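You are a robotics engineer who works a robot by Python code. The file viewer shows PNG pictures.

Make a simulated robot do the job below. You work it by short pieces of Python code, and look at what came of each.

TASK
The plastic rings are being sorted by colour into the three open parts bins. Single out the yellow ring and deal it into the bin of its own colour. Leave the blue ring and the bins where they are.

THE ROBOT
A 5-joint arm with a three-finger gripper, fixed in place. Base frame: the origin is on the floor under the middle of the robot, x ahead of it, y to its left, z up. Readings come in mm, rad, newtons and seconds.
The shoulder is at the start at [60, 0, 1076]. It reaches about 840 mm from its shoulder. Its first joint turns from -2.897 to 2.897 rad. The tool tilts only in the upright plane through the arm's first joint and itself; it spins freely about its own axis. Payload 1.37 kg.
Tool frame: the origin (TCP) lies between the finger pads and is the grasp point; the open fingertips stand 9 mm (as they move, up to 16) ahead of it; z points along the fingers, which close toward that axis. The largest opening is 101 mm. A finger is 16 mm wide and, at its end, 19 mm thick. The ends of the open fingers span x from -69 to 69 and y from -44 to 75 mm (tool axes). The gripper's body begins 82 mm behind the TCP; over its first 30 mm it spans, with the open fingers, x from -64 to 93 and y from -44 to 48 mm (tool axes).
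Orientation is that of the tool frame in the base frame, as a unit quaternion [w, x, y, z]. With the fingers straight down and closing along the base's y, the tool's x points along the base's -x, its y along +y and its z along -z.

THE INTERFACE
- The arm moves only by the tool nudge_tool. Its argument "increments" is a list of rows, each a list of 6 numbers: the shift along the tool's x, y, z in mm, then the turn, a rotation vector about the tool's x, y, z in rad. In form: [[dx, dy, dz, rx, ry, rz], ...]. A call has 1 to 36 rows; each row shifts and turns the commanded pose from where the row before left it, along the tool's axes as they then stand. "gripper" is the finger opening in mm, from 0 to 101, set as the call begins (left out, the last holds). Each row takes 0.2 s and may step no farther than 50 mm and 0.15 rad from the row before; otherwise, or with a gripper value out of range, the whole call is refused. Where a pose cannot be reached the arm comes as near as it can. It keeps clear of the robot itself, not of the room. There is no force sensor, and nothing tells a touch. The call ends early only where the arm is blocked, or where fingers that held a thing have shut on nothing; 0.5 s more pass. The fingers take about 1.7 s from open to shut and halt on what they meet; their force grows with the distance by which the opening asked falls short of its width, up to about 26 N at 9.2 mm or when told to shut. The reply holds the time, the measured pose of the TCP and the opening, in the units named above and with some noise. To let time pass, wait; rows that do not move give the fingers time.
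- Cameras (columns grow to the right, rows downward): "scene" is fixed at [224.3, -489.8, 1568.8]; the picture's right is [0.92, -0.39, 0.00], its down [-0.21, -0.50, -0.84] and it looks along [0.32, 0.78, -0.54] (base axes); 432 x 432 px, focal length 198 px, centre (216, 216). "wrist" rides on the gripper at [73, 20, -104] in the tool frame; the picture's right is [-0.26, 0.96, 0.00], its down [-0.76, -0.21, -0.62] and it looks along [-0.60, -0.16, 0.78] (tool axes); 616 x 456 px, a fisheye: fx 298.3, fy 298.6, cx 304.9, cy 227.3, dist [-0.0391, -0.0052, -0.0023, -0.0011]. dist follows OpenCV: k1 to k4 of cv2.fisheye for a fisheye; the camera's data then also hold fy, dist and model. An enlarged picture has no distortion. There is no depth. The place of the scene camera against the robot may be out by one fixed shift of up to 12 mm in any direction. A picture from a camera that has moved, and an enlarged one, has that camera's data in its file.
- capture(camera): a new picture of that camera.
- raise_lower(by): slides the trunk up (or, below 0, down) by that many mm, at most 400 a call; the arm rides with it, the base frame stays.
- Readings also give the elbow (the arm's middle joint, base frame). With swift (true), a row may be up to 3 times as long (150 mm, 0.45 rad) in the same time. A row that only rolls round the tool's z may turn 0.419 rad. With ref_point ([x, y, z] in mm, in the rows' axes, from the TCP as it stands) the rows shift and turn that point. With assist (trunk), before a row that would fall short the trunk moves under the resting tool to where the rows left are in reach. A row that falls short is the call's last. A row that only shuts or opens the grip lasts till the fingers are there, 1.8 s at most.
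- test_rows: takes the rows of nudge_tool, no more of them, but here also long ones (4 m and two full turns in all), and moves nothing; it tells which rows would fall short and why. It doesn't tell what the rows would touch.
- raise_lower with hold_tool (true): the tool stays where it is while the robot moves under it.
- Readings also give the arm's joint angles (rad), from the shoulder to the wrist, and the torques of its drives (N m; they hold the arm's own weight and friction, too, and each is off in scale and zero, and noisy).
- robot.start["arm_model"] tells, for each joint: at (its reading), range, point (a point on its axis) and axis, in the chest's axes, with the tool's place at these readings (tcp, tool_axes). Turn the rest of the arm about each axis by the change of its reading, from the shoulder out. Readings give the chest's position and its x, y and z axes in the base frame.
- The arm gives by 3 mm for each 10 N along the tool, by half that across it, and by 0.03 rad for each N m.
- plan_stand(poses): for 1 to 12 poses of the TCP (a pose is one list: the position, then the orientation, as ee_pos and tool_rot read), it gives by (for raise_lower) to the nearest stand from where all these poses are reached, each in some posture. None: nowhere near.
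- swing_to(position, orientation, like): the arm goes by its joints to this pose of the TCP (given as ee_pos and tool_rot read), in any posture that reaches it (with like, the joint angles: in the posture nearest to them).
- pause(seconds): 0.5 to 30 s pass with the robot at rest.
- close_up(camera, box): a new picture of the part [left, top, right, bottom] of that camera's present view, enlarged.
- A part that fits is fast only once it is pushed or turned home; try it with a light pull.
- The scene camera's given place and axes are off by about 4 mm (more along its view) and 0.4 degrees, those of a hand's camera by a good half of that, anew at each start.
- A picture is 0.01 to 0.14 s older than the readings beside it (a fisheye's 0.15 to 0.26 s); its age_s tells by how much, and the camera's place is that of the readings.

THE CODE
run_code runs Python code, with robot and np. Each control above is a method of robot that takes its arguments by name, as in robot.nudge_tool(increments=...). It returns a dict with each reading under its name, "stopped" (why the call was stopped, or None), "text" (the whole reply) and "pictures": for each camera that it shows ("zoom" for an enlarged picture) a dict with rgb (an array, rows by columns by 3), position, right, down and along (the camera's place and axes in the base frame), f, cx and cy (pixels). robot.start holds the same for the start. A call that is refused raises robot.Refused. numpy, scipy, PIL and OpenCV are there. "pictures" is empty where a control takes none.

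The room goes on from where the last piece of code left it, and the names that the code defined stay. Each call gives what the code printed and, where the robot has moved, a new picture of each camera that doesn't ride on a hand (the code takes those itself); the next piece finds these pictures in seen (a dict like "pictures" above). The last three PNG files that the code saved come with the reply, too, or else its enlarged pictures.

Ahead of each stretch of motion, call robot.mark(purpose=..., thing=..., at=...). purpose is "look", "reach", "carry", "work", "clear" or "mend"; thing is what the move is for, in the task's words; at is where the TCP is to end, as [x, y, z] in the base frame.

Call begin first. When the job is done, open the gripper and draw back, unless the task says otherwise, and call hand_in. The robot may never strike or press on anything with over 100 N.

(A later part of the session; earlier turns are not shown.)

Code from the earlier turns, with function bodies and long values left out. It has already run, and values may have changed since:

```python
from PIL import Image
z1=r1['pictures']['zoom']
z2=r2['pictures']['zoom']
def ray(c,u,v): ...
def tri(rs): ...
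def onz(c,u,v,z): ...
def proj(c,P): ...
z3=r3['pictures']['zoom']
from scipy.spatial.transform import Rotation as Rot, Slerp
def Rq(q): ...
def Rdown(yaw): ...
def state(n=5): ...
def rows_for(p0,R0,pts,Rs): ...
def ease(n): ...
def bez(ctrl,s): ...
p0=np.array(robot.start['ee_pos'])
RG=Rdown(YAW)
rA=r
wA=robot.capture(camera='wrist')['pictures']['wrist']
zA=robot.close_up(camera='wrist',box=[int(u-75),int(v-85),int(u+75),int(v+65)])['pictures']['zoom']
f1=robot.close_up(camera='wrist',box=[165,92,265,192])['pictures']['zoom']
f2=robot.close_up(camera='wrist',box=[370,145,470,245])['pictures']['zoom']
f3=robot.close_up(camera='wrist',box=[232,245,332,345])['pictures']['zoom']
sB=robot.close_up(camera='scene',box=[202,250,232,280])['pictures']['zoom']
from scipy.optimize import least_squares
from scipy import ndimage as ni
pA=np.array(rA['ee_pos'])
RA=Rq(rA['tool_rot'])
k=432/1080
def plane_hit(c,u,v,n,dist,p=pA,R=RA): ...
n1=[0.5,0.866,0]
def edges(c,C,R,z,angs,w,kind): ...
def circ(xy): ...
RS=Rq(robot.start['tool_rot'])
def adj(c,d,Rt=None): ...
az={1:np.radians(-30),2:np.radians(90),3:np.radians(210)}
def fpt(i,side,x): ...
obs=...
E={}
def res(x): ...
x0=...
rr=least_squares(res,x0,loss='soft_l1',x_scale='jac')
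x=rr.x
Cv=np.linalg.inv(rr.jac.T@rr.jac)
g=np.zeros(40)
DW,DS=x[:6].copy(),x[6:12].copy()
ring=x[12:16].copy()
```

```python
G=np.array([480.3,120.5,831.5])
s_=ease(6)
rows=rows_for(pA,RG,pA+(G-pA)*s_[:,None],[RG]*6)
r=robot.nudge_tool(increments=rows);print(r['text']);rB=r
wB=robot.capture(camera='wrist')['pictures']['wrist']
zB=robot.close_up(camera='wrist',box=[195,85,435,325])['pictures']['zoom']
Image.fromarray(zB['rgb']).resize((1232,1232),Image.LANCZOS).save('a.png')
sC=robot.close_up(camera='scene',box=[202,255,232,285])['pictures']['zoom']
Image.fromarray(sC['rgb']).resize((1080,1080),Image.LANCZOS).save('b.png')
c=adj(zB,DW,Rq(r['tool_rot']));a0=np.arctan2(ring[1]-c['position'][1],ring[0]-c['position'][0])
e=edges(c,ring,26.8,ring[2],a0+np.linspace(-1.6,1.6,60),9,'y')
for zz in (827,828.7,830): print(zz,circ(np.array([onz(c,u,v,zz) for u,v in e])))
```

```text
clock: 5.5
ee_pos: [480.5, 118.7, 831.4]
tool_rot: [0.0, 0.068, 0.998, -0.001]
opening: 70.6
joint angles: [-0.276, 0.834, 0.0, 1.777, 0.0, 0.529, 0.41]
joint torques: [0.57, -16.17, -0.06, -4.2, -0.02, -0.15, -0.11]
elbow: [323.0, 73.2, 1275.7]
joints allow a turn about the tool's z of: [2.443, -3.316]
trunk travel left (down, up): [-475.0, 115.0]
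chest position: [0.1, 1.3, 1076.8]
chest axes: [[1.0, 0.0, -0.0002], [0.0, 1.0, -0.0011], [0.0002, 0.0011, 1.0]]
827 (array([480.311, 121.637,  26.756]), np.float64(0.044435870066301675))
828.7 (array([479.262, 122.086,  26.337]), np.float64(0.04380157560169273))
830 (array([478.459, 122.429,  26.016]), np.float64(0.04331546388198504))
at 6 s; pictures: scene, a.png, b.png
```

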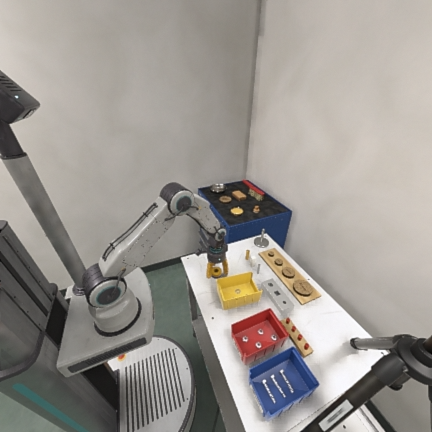

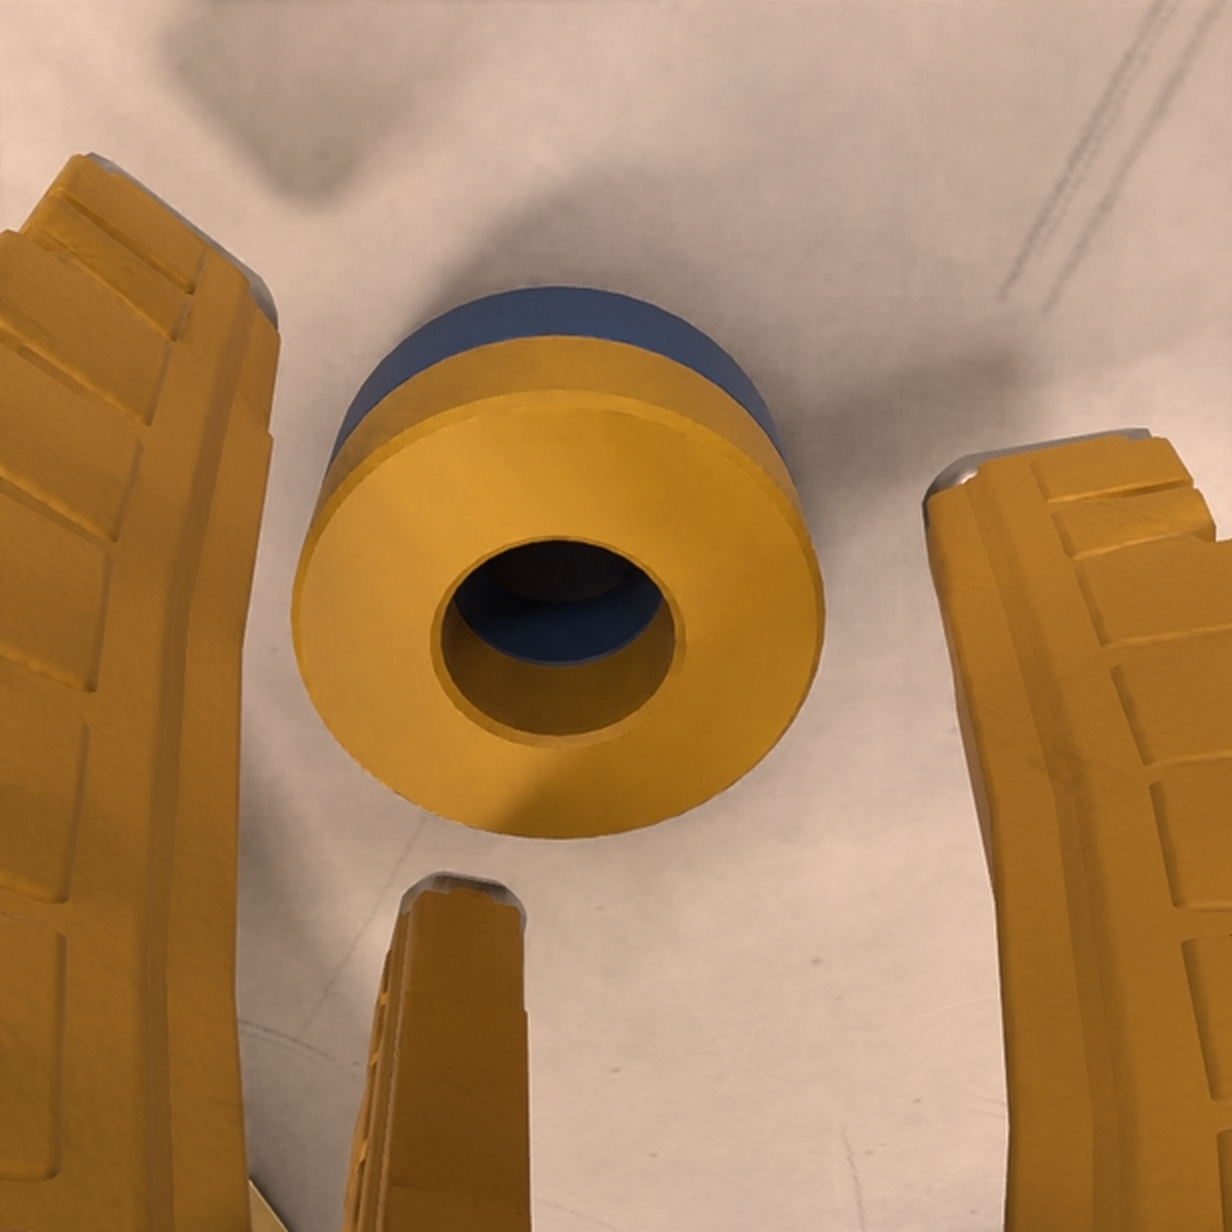

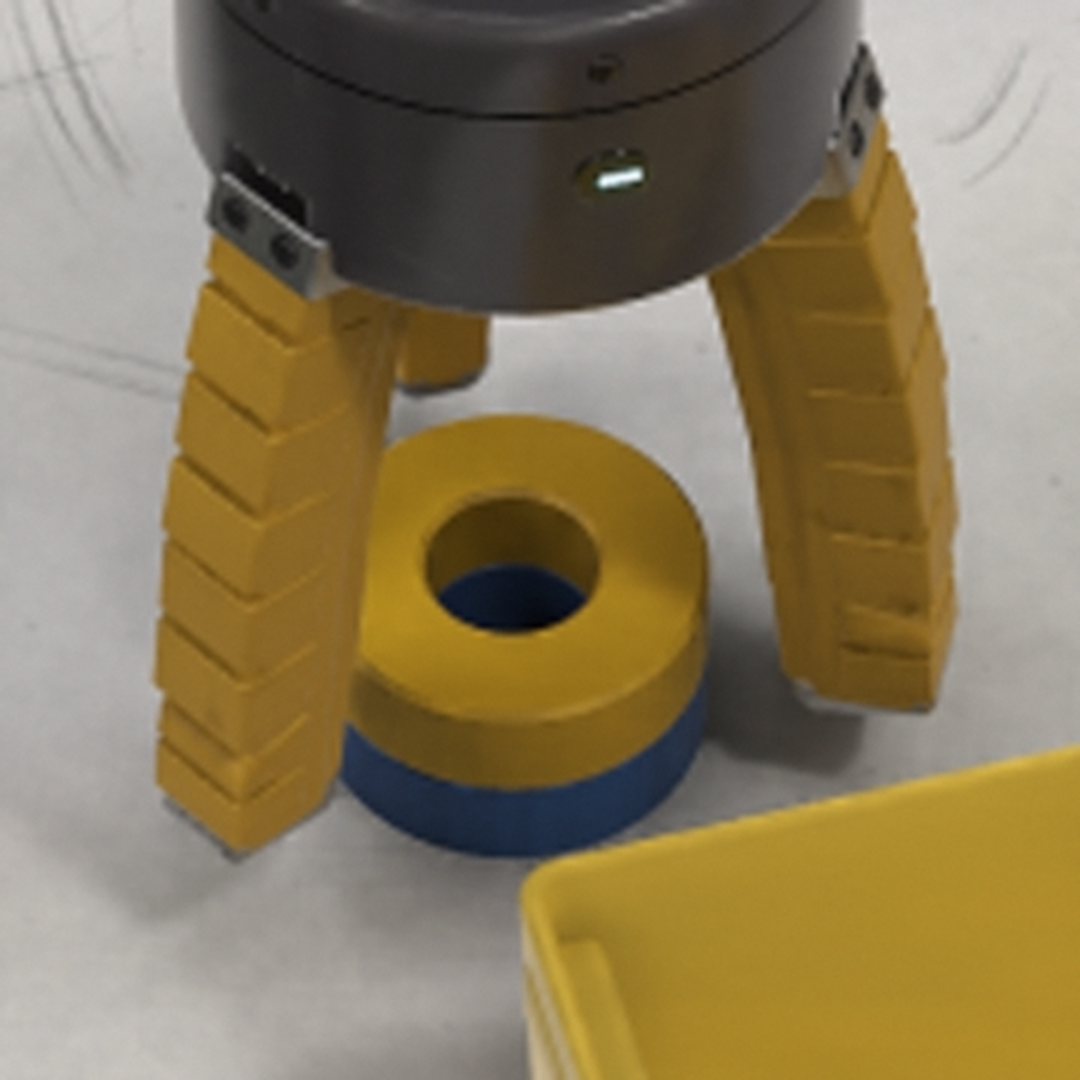

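```python
print(zB['position'],zA['position'],RA.inv().apply(zA['position']-pA),RS.inv().apply(z2['position']-p0))
off=np.array([73.3,20,-104])
for nm,z,rr_ in(('A',zA,rA),('B',zB,rB)):
    Rt=Rq(rr_['tool_rot']);tcp=z['position']-Rt.apply(off);c=adj(z,DW,Rt)
    a0=np.arctan2(ring[1]-c['position'][1],ring[0]-c['position'][0])
    e=edges(c,ring,26.8,828,a0+np.linspace(-1.6,1.6,60),10,'y')
    f=lambda x:[np.hypot(*(onz(c,u,v,x[2])[:2]-x[:2]))-26.85 for u,v in e]
    x=least_squares(f,ring[:3],loss='soft_l1',f_scale=.1).x
    print(nm,tcp,x,Rt.inv().apply(x-tcp))
```

```text
[412.  150.6 935.9] [411.5 149.6 984.5] [  72.052   19.701 -103.949] [  73.5     19.992 -104.14 ]
A [481.396 119.635 880.55 ] [480.336 120.605 828.729] [ 1.188  0.921 51.82 ]
B [481.896 120.635 831.95 ] [481.081 121.454 825.993] [0.919 0.713 5.956]
at 6 s; pictures: none, as the robot has not moved
```

```python
import time
time.sleep(0.4)
q=robot.close_up(camera='wrist',box=[195,85,435,325]);zB2=q['pictures']['zoom'];print(q.get('taken'),zB2['age_s'],zB['age_s'])
def ring_in_tool(z,rr_,guess):
    Rt=Rq(rr_['tool_rot']);tcp=z['position']-Rt.apply(off);c=adj(z,DW,Rt)
    a0=np.arctan2(guess[1]-c['position'][1],guess[0]-c['position'][0])
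    e=edges(c,guess,26.8,guess[2],a0+np.linspace(-1.6,1.6,60),12,'y')
    f=lambda x:[np.hypot(*(onz(c,u,v,x[2])[:2]-x[:2]))-26.85 for u,v in e]
    x=least_squares(f,guess[:3],loss='soft_l1',f_scale=.1).x
    return tcp,x,Rt.inv().apply(x-tcp)
print(ring_in_tool(zB2,rB,ring))
F=rr.x[16:34].reshape(6,3)
pB=np.array(rB['ee_pos'])
for ft,i,sd,uv in((0,1,-1,(236,860)),(0,3,1,(933,713)),(1,3,1,(843,649))):
    print(proj(adj(sC,DS),G+RG.apply(fpt(i,sd,F[ft])))[0]/k,uv)
Image.fromarray(zB2['rgb']).save('a.png')
```

```text
None 0.23 0.23
(array([481.896, 120.635, 831.95 ]), array([481.072, 121.45 , 825.996]), array([0.927, 0.708, 5.952]))
[230.889 868.766] (236, 860)
[926.049 718.164] (933, 713)
[840.067 656.867] (843, 649)
at 6 s; pictures: a.png
```

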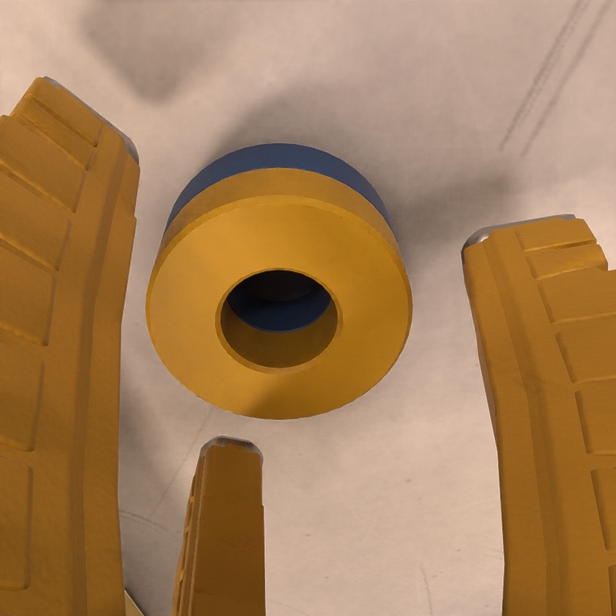

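```python
r=robot.nudge_tool(increments=[[0]*6],gripper=45);print(r['text']);rC=r
zC=robot.close_up(camera='wrist',box=[195,85,435,325])['pictures']['zoom']
Image.fromarray(zC['rgb']).save('a.png')
sD=robot.close_up(camera='scene',box=[202,255,232,285])['pictures']['zoom']
Image.fromarray(sD['rgb']).resize((1080,1080),Image.LANCZOS).save('b.png')
c=adj(z3,DS)
for zz in (869,872):
    print(zz,[onz(c,u/2,v/2,zz).round(0) for u,v in [(212,577),(735,448),(598,182),(115,286)]])
for n,(u,v) in dict(nl=(215,707),nr=(694,585),fl_in=(185,420),fr_in=(572,340),washer=(403,450),w2=(340,565),w3=(530,519)).items():
    print(n,onz(c,u/2,v/2,802 if n[0]=='n' else 805).round(1))
print(tri([ray(adj(wA,DW,RA),91/2,492/2),ray(c,212/2,574/2)]))
```

```text
clock: 6.5
ee_pos: [480.1, 118.5, 831.8]
tool_rot: [0.0, 0.068, 0.998, -0.001]
opening: 46.9
joint angles: [-0.276, 0.834, 0.0, 1.778, 0.0, 0.529, 0.41]
joint torques: [0.12, -16.66, 0.13, -4.13, -0.03, -0.08, -0.07]
elbow: [321.7, 72.4, 1276.5]
joints allow a turn about the tool's z of: [2.443, -3.316]
trunk travel left (down, up): [-475.0, 115.0]
chest position: [0.1, 1.2, 1076.7]
chest axes: [[1.0, 0.0, -0.0002], [0.0, 1.0, -0.0011], [0.0002, 0.0011, 1.0]]
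869 [array([434., -64., 869.]), array([600., -87., 869.]), array([617.,  19., 869.]), array([449.,  43., 869.])]
872 [array([433., -66., 872.]), array([598., -89., 872.]), array([615.,  17., 872.]), array([448.,  41., 872.])]
nl [436.5 -64.5 802. ]
nr [594.8 -86.5 802. ]
fl_in [469.5  30.9 805. ]
fr_in [606.8   8.3 805. ]
washer [531.7  -8.1 805. ]
w2 [492.8 -38.  805. ]
w3 [557.4 -47.2 805. ]
(array([432.972, -66.939, 874.849]), [0.46507972715967066, 0.4650797271596682])
at 7 s; pictures: scene, a.png, b.png
```

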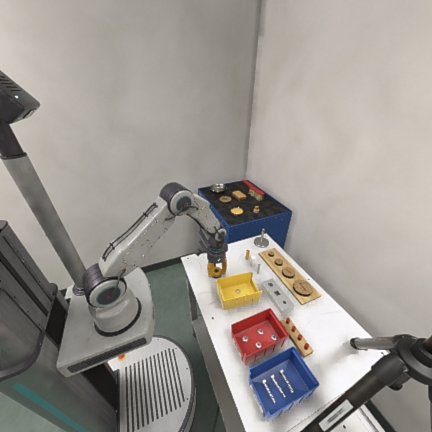

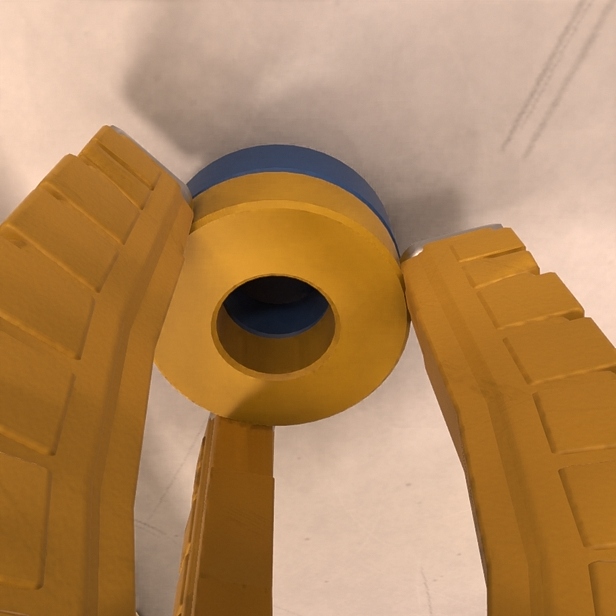

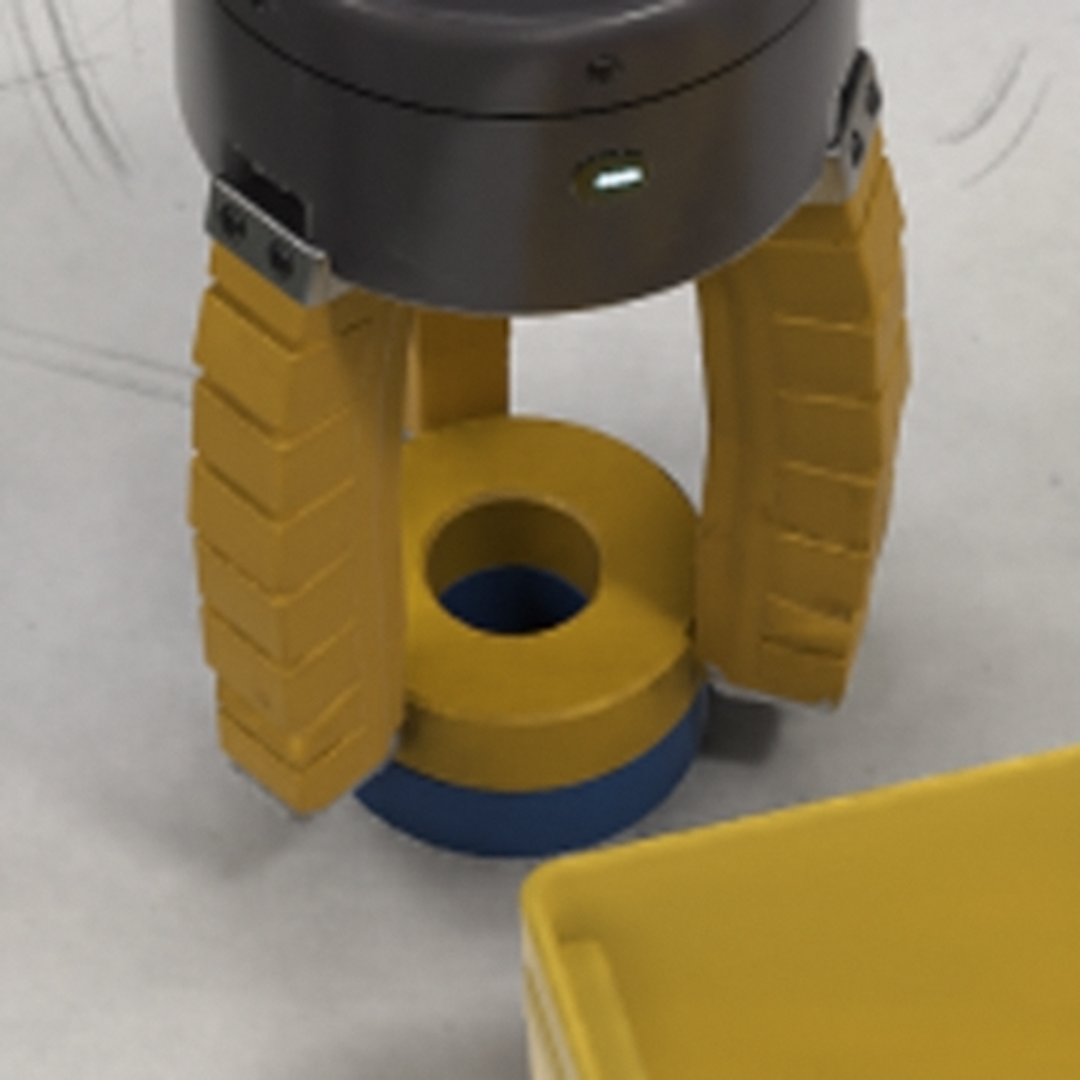

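```python
robot.mark(purpose='carry',thing='yellow ring',at=[522.5,-33,824])
pC=np.array([480.6,119.5,831.6])
H=np.array([522.5,-33,900])
s_=ease(14)
pts=bez([pC,pC+[0,0,135],H+[0,0,70],H],s_)
rows=rows_for(pC,RG,pts,[RG]*14)
print(robot.test_rows(increments=rows)['text'])
r=robot.nudge_tool(increments=rows,gripper=40);print(r['text']);rD=r
wD=robot.capture(camera='wrist')['pictures']['wrist']
Image.fromarray(wD['rgb']).resize((1232,912),Image.LANCZOS).save('a.png')
zD=robot.close_up(camera='wrist',box=[195,85,435,325])['pictures']['zoom']
Image.fromarray(zD['rgb']).save('b.png')
sE=robot.close_up(camera='scene',box=[203,250,269,316])['pictures']['zoom']
Image.fromarray(sE['rgb']).resize((1080,1080),Image.LANCZOS).save('c.png')
```

```text
every row is in reach
clock: 8.8
ee_pos: [513.4, -1.8, 939.7]
tool_rot: [-0.002, 0.068, 0.998, -0.001]
opening: 39.7
joint angles: [0.003, 0.653, 0.0, 1.641, 0.0, 0.852, 0.133]
joint torques: [-0.2, -15.4, -0.02, -5.23, -0.04, -0.15, -0.07]
elbow: [295.5, -2.2, 1321.1]
joints allow a turn about the tool's z of: [2.793, -3.142]
trunk travel left (down, up): [-475.0, 115.0]
chest position: [-0.7, 0.9, 1076.1]
chest axes: [[1.0, 0.0001, -0.0003], [-0.0001, 1.0, -0.0005], [0.0003, 0.0005, 1.0]]
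stopped in row 10: the held thing left the tool; the commanded pose is now the measured one
at 10 s; pictures: scene, a.png, b.png, c.png
```

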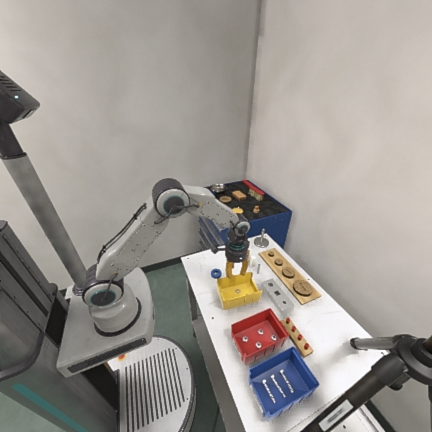

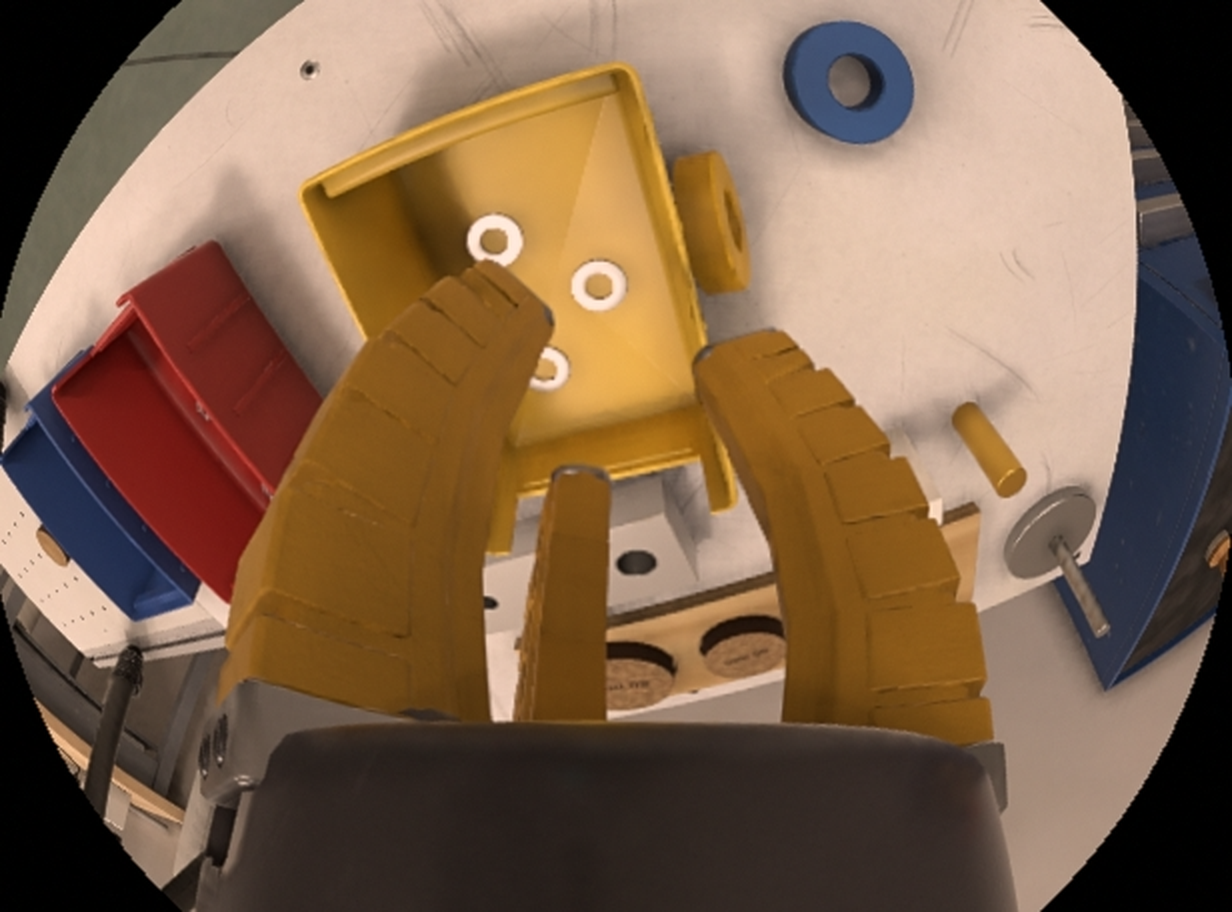

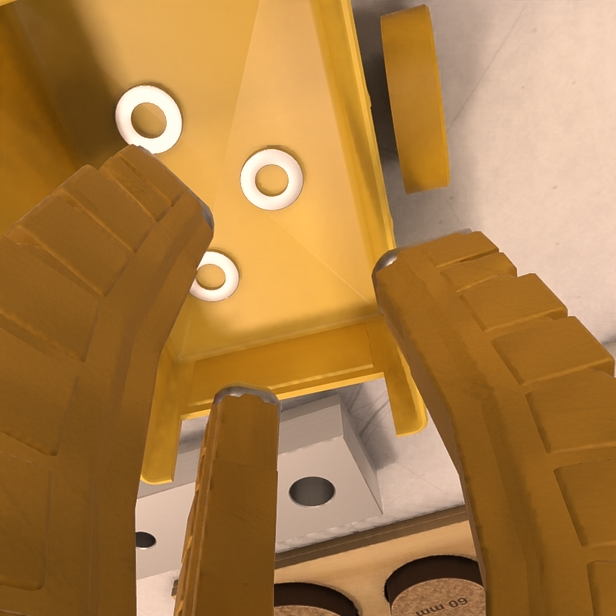

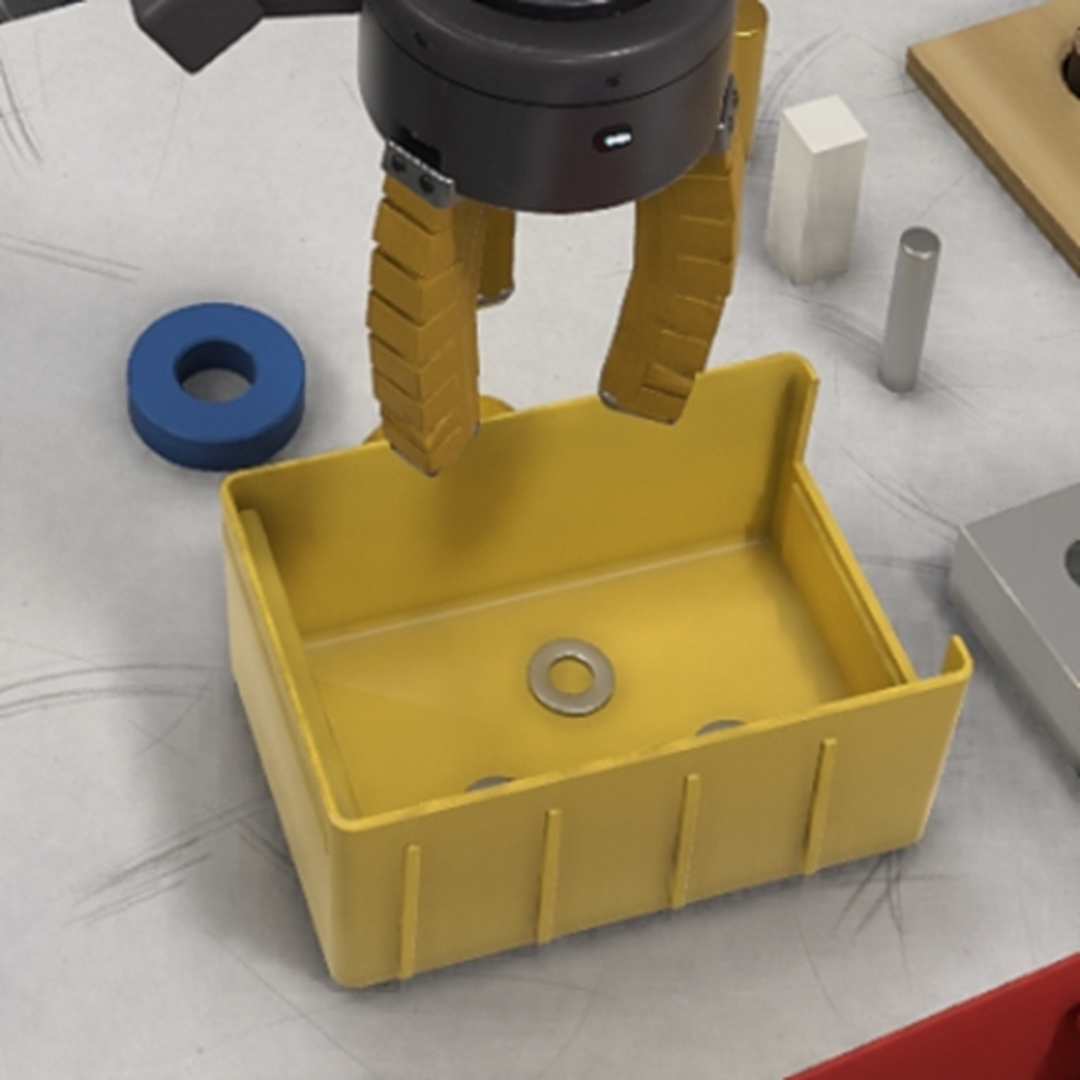

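```python
robot.mark(purpose='mend',thing='yellow ring',at=rD['ee_pos'])
r=robot.pause(seconds=1.0);print(r['text']);rE=r
wE=robot.capture(camera='wrist')['pictures']['wrist']
Image.fromarray(wE['rgb']).resize((1232,912),Image.LANCZOS).save('a.png')
zE=robot.close_up(camera='wrist',box=[280,0,480,200])['pictures']['zoom']
Image.fromarray(zE['rgb']).resize((1232,1232),Image.LANCZOS).save('b.png')
sE=robot.close_up(camera='scene',box=[203,250,269,316])['pictures']['zoom']
Image.fromarray(sE['rgb']).resize((1080,1080),Image.LANCZOS).save('c.png')
```

```text
clock: 10.7
ee_pos: [513.2, -2.0, 939.5]
tool_rot: [-0.001, 0.068, 0.998, -0.001]
opening: 39.7
joint angles: [0.003, 0.651, 0.0, 1.644, 0.0, 0.848, 0.131]
joint torques: [0.25, -15.65, 0.03, -5.37, -0.04, -0.04, -0.07]
elbow: [295.5, -2.2, 1321.1]
trunk travel left (down, up): [-475.0, 115.0]
chest position: [-0.8, 1.2, 1076.1]
chest axes: [[1.0, 0.0, -0.0002], [0.0, 1.0, -0.0007], [0.0002, 0.0007, 1.0]]
at 11 s; pictures: scene, a.png, b.png, c.png
```

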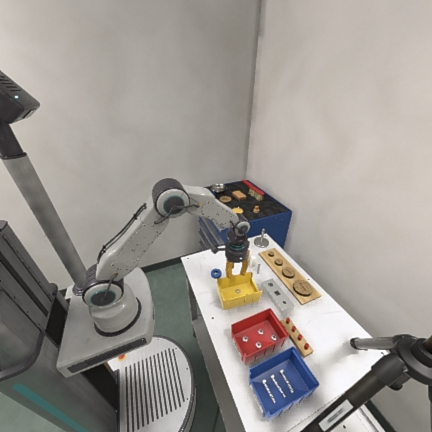

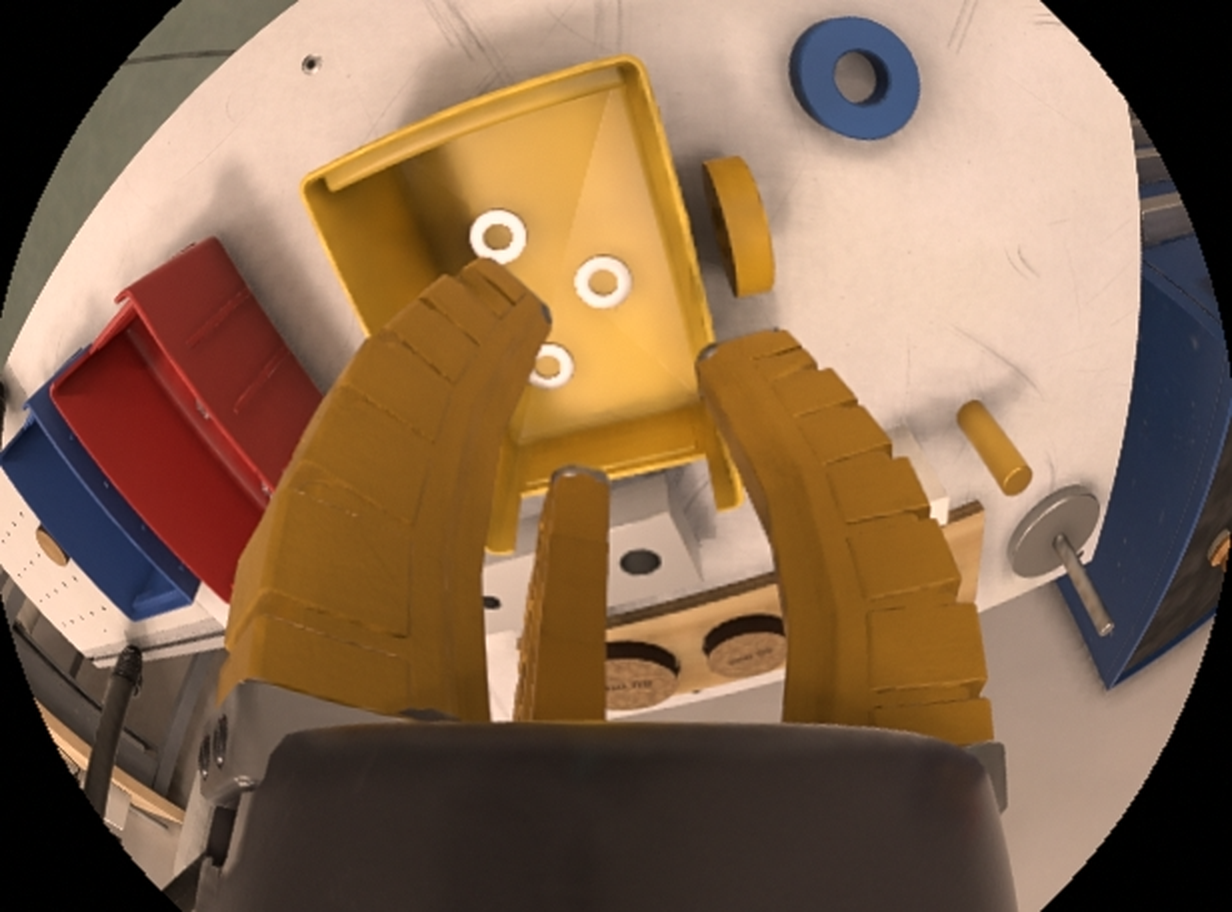

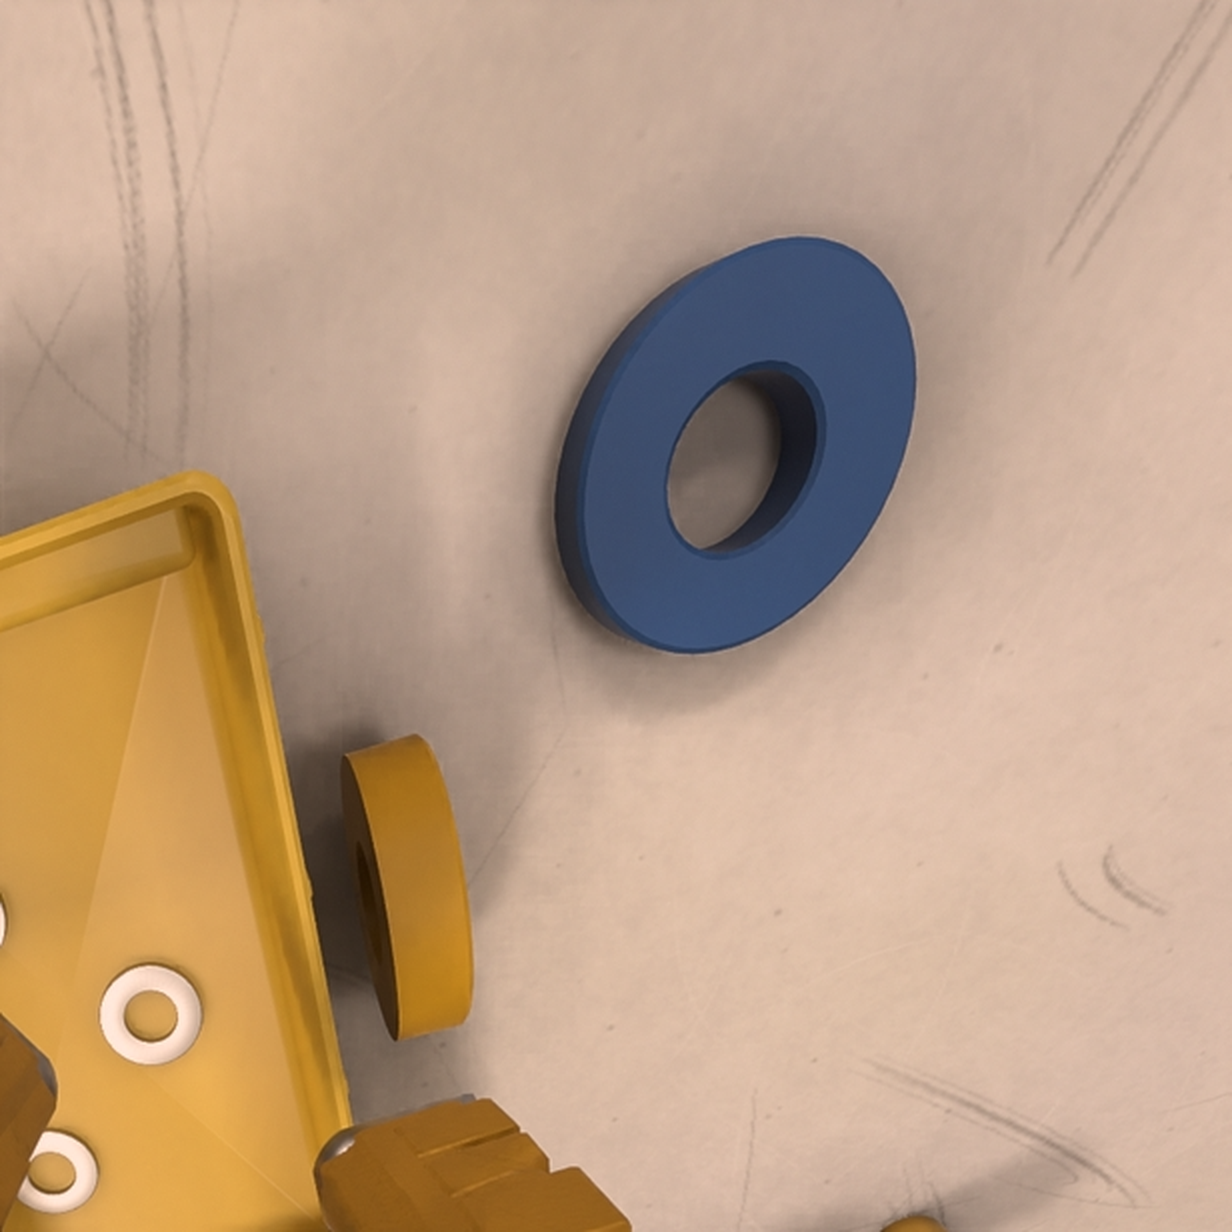

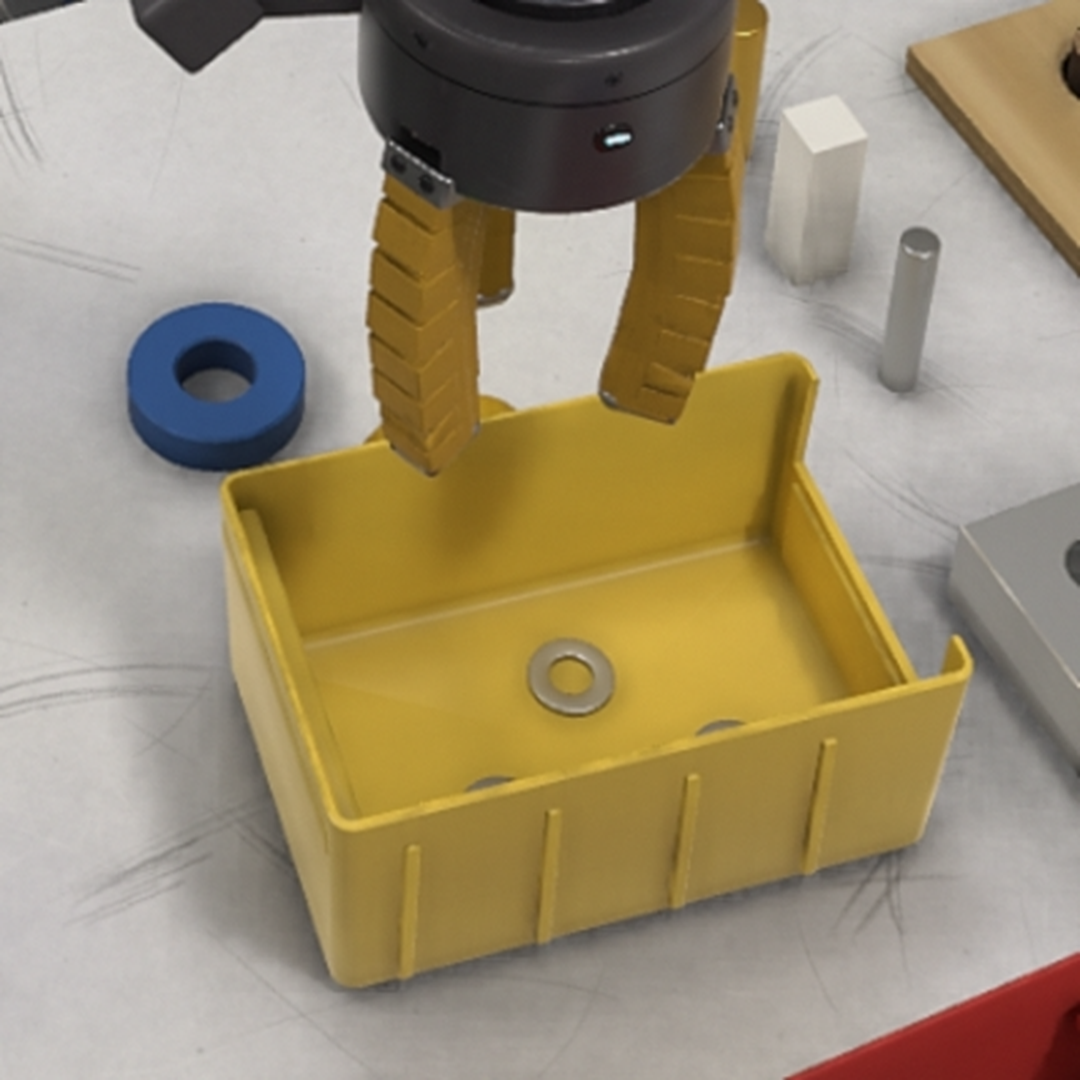

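```python
RE=Rq(rE['tool_rot']);pE=np.array(rE['ee_pos'])
cE=adj(zE,DW,RE);cw=adj(wE,DW,RE)
print('tcp from cam',zE['position']-RE.apply(off))
# blue ring check
e=edges(cE,ring,26.8,815,np.arctan2(120-cE['position'][1],480-cE['position'][0])+np.linspace(-1.5,1.5,40),12,'b')
f=lambda x:[np.hypot(*(onz(cE,u,v,x[2])[:2]-x[:2]))-26.85 for u,v in e]
print('blue',least_squares(f,[480,120,815],loss='soft_l1',f_scale=.1).x)
cs=adj(sE,DS)
print('corner',tri([ray(cE,212/2,485/2),ray(cs,229*k,480*k)]),tri([ray(cw,305/2,184/2),ray(cs,343*k,826*k)]),tri([ray(cw,738/2,504/2),ray(cs,797*k,356*k)]),tri([ray(cw,488/2,550/2),ray(cs,968*k,672*k)]))
# finger profile
def profile(z,rr_,pts,xx=-6):
    Rt=Rq(rr_['tool_rot']);tcp=z['position']-Rt.apply(off);c=adj(z,DW,Rt)
    return np.array([plane_hit(c,u,v,[1,0,0],xx,tcp,Rt) for u,v in pts]).round(1)
Image.fromarray(zC['rgb'][200:480,360:616]).resize((1024,1120),Image.LANCZOS).save('a.png')
zR=robot.close_up(camera='wrist',box=[320,68,410,158])['pictures']['zoom']
Image.fromarray(zR['rgb']).resize((1232,1232),Image.LANCZOS).save('b.png')
zF=robot.close_up(camera='wrist',box=[220,110,420,310])['pictures']['zoom']
Image.fromarray(zF['rgb']).resize((1232,1232),Image.LANCZOS).save('c.png')
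print(ring_in_tool(zC,rC,ring))
```

```text
tcp from cam [513.088  -1.951 940.307]
blue [479.653 118.68  815.482]
corner (array([446.681,  33.561, 879.822]), [0.2125583431285894, 0.21255834312841018]) (array([433.328, -68.463, 876.819]), [0.4314846474371314, 0.43148464743728143]) (array([607.922,  12.201, 878.456]), [0.17252172760125797, 0.17252172760130904]) (array([593.68 , -91.281, 877.935]), [0.5022293895691031, 0.5022293895688897])
(array([481.496, 120.435, 832.35 ]), array([480.271, 120.708, 828.627]), array([1.251, 0.112, 3.723]))
at 11 s; pictures: a.png, b.png, c.png
```

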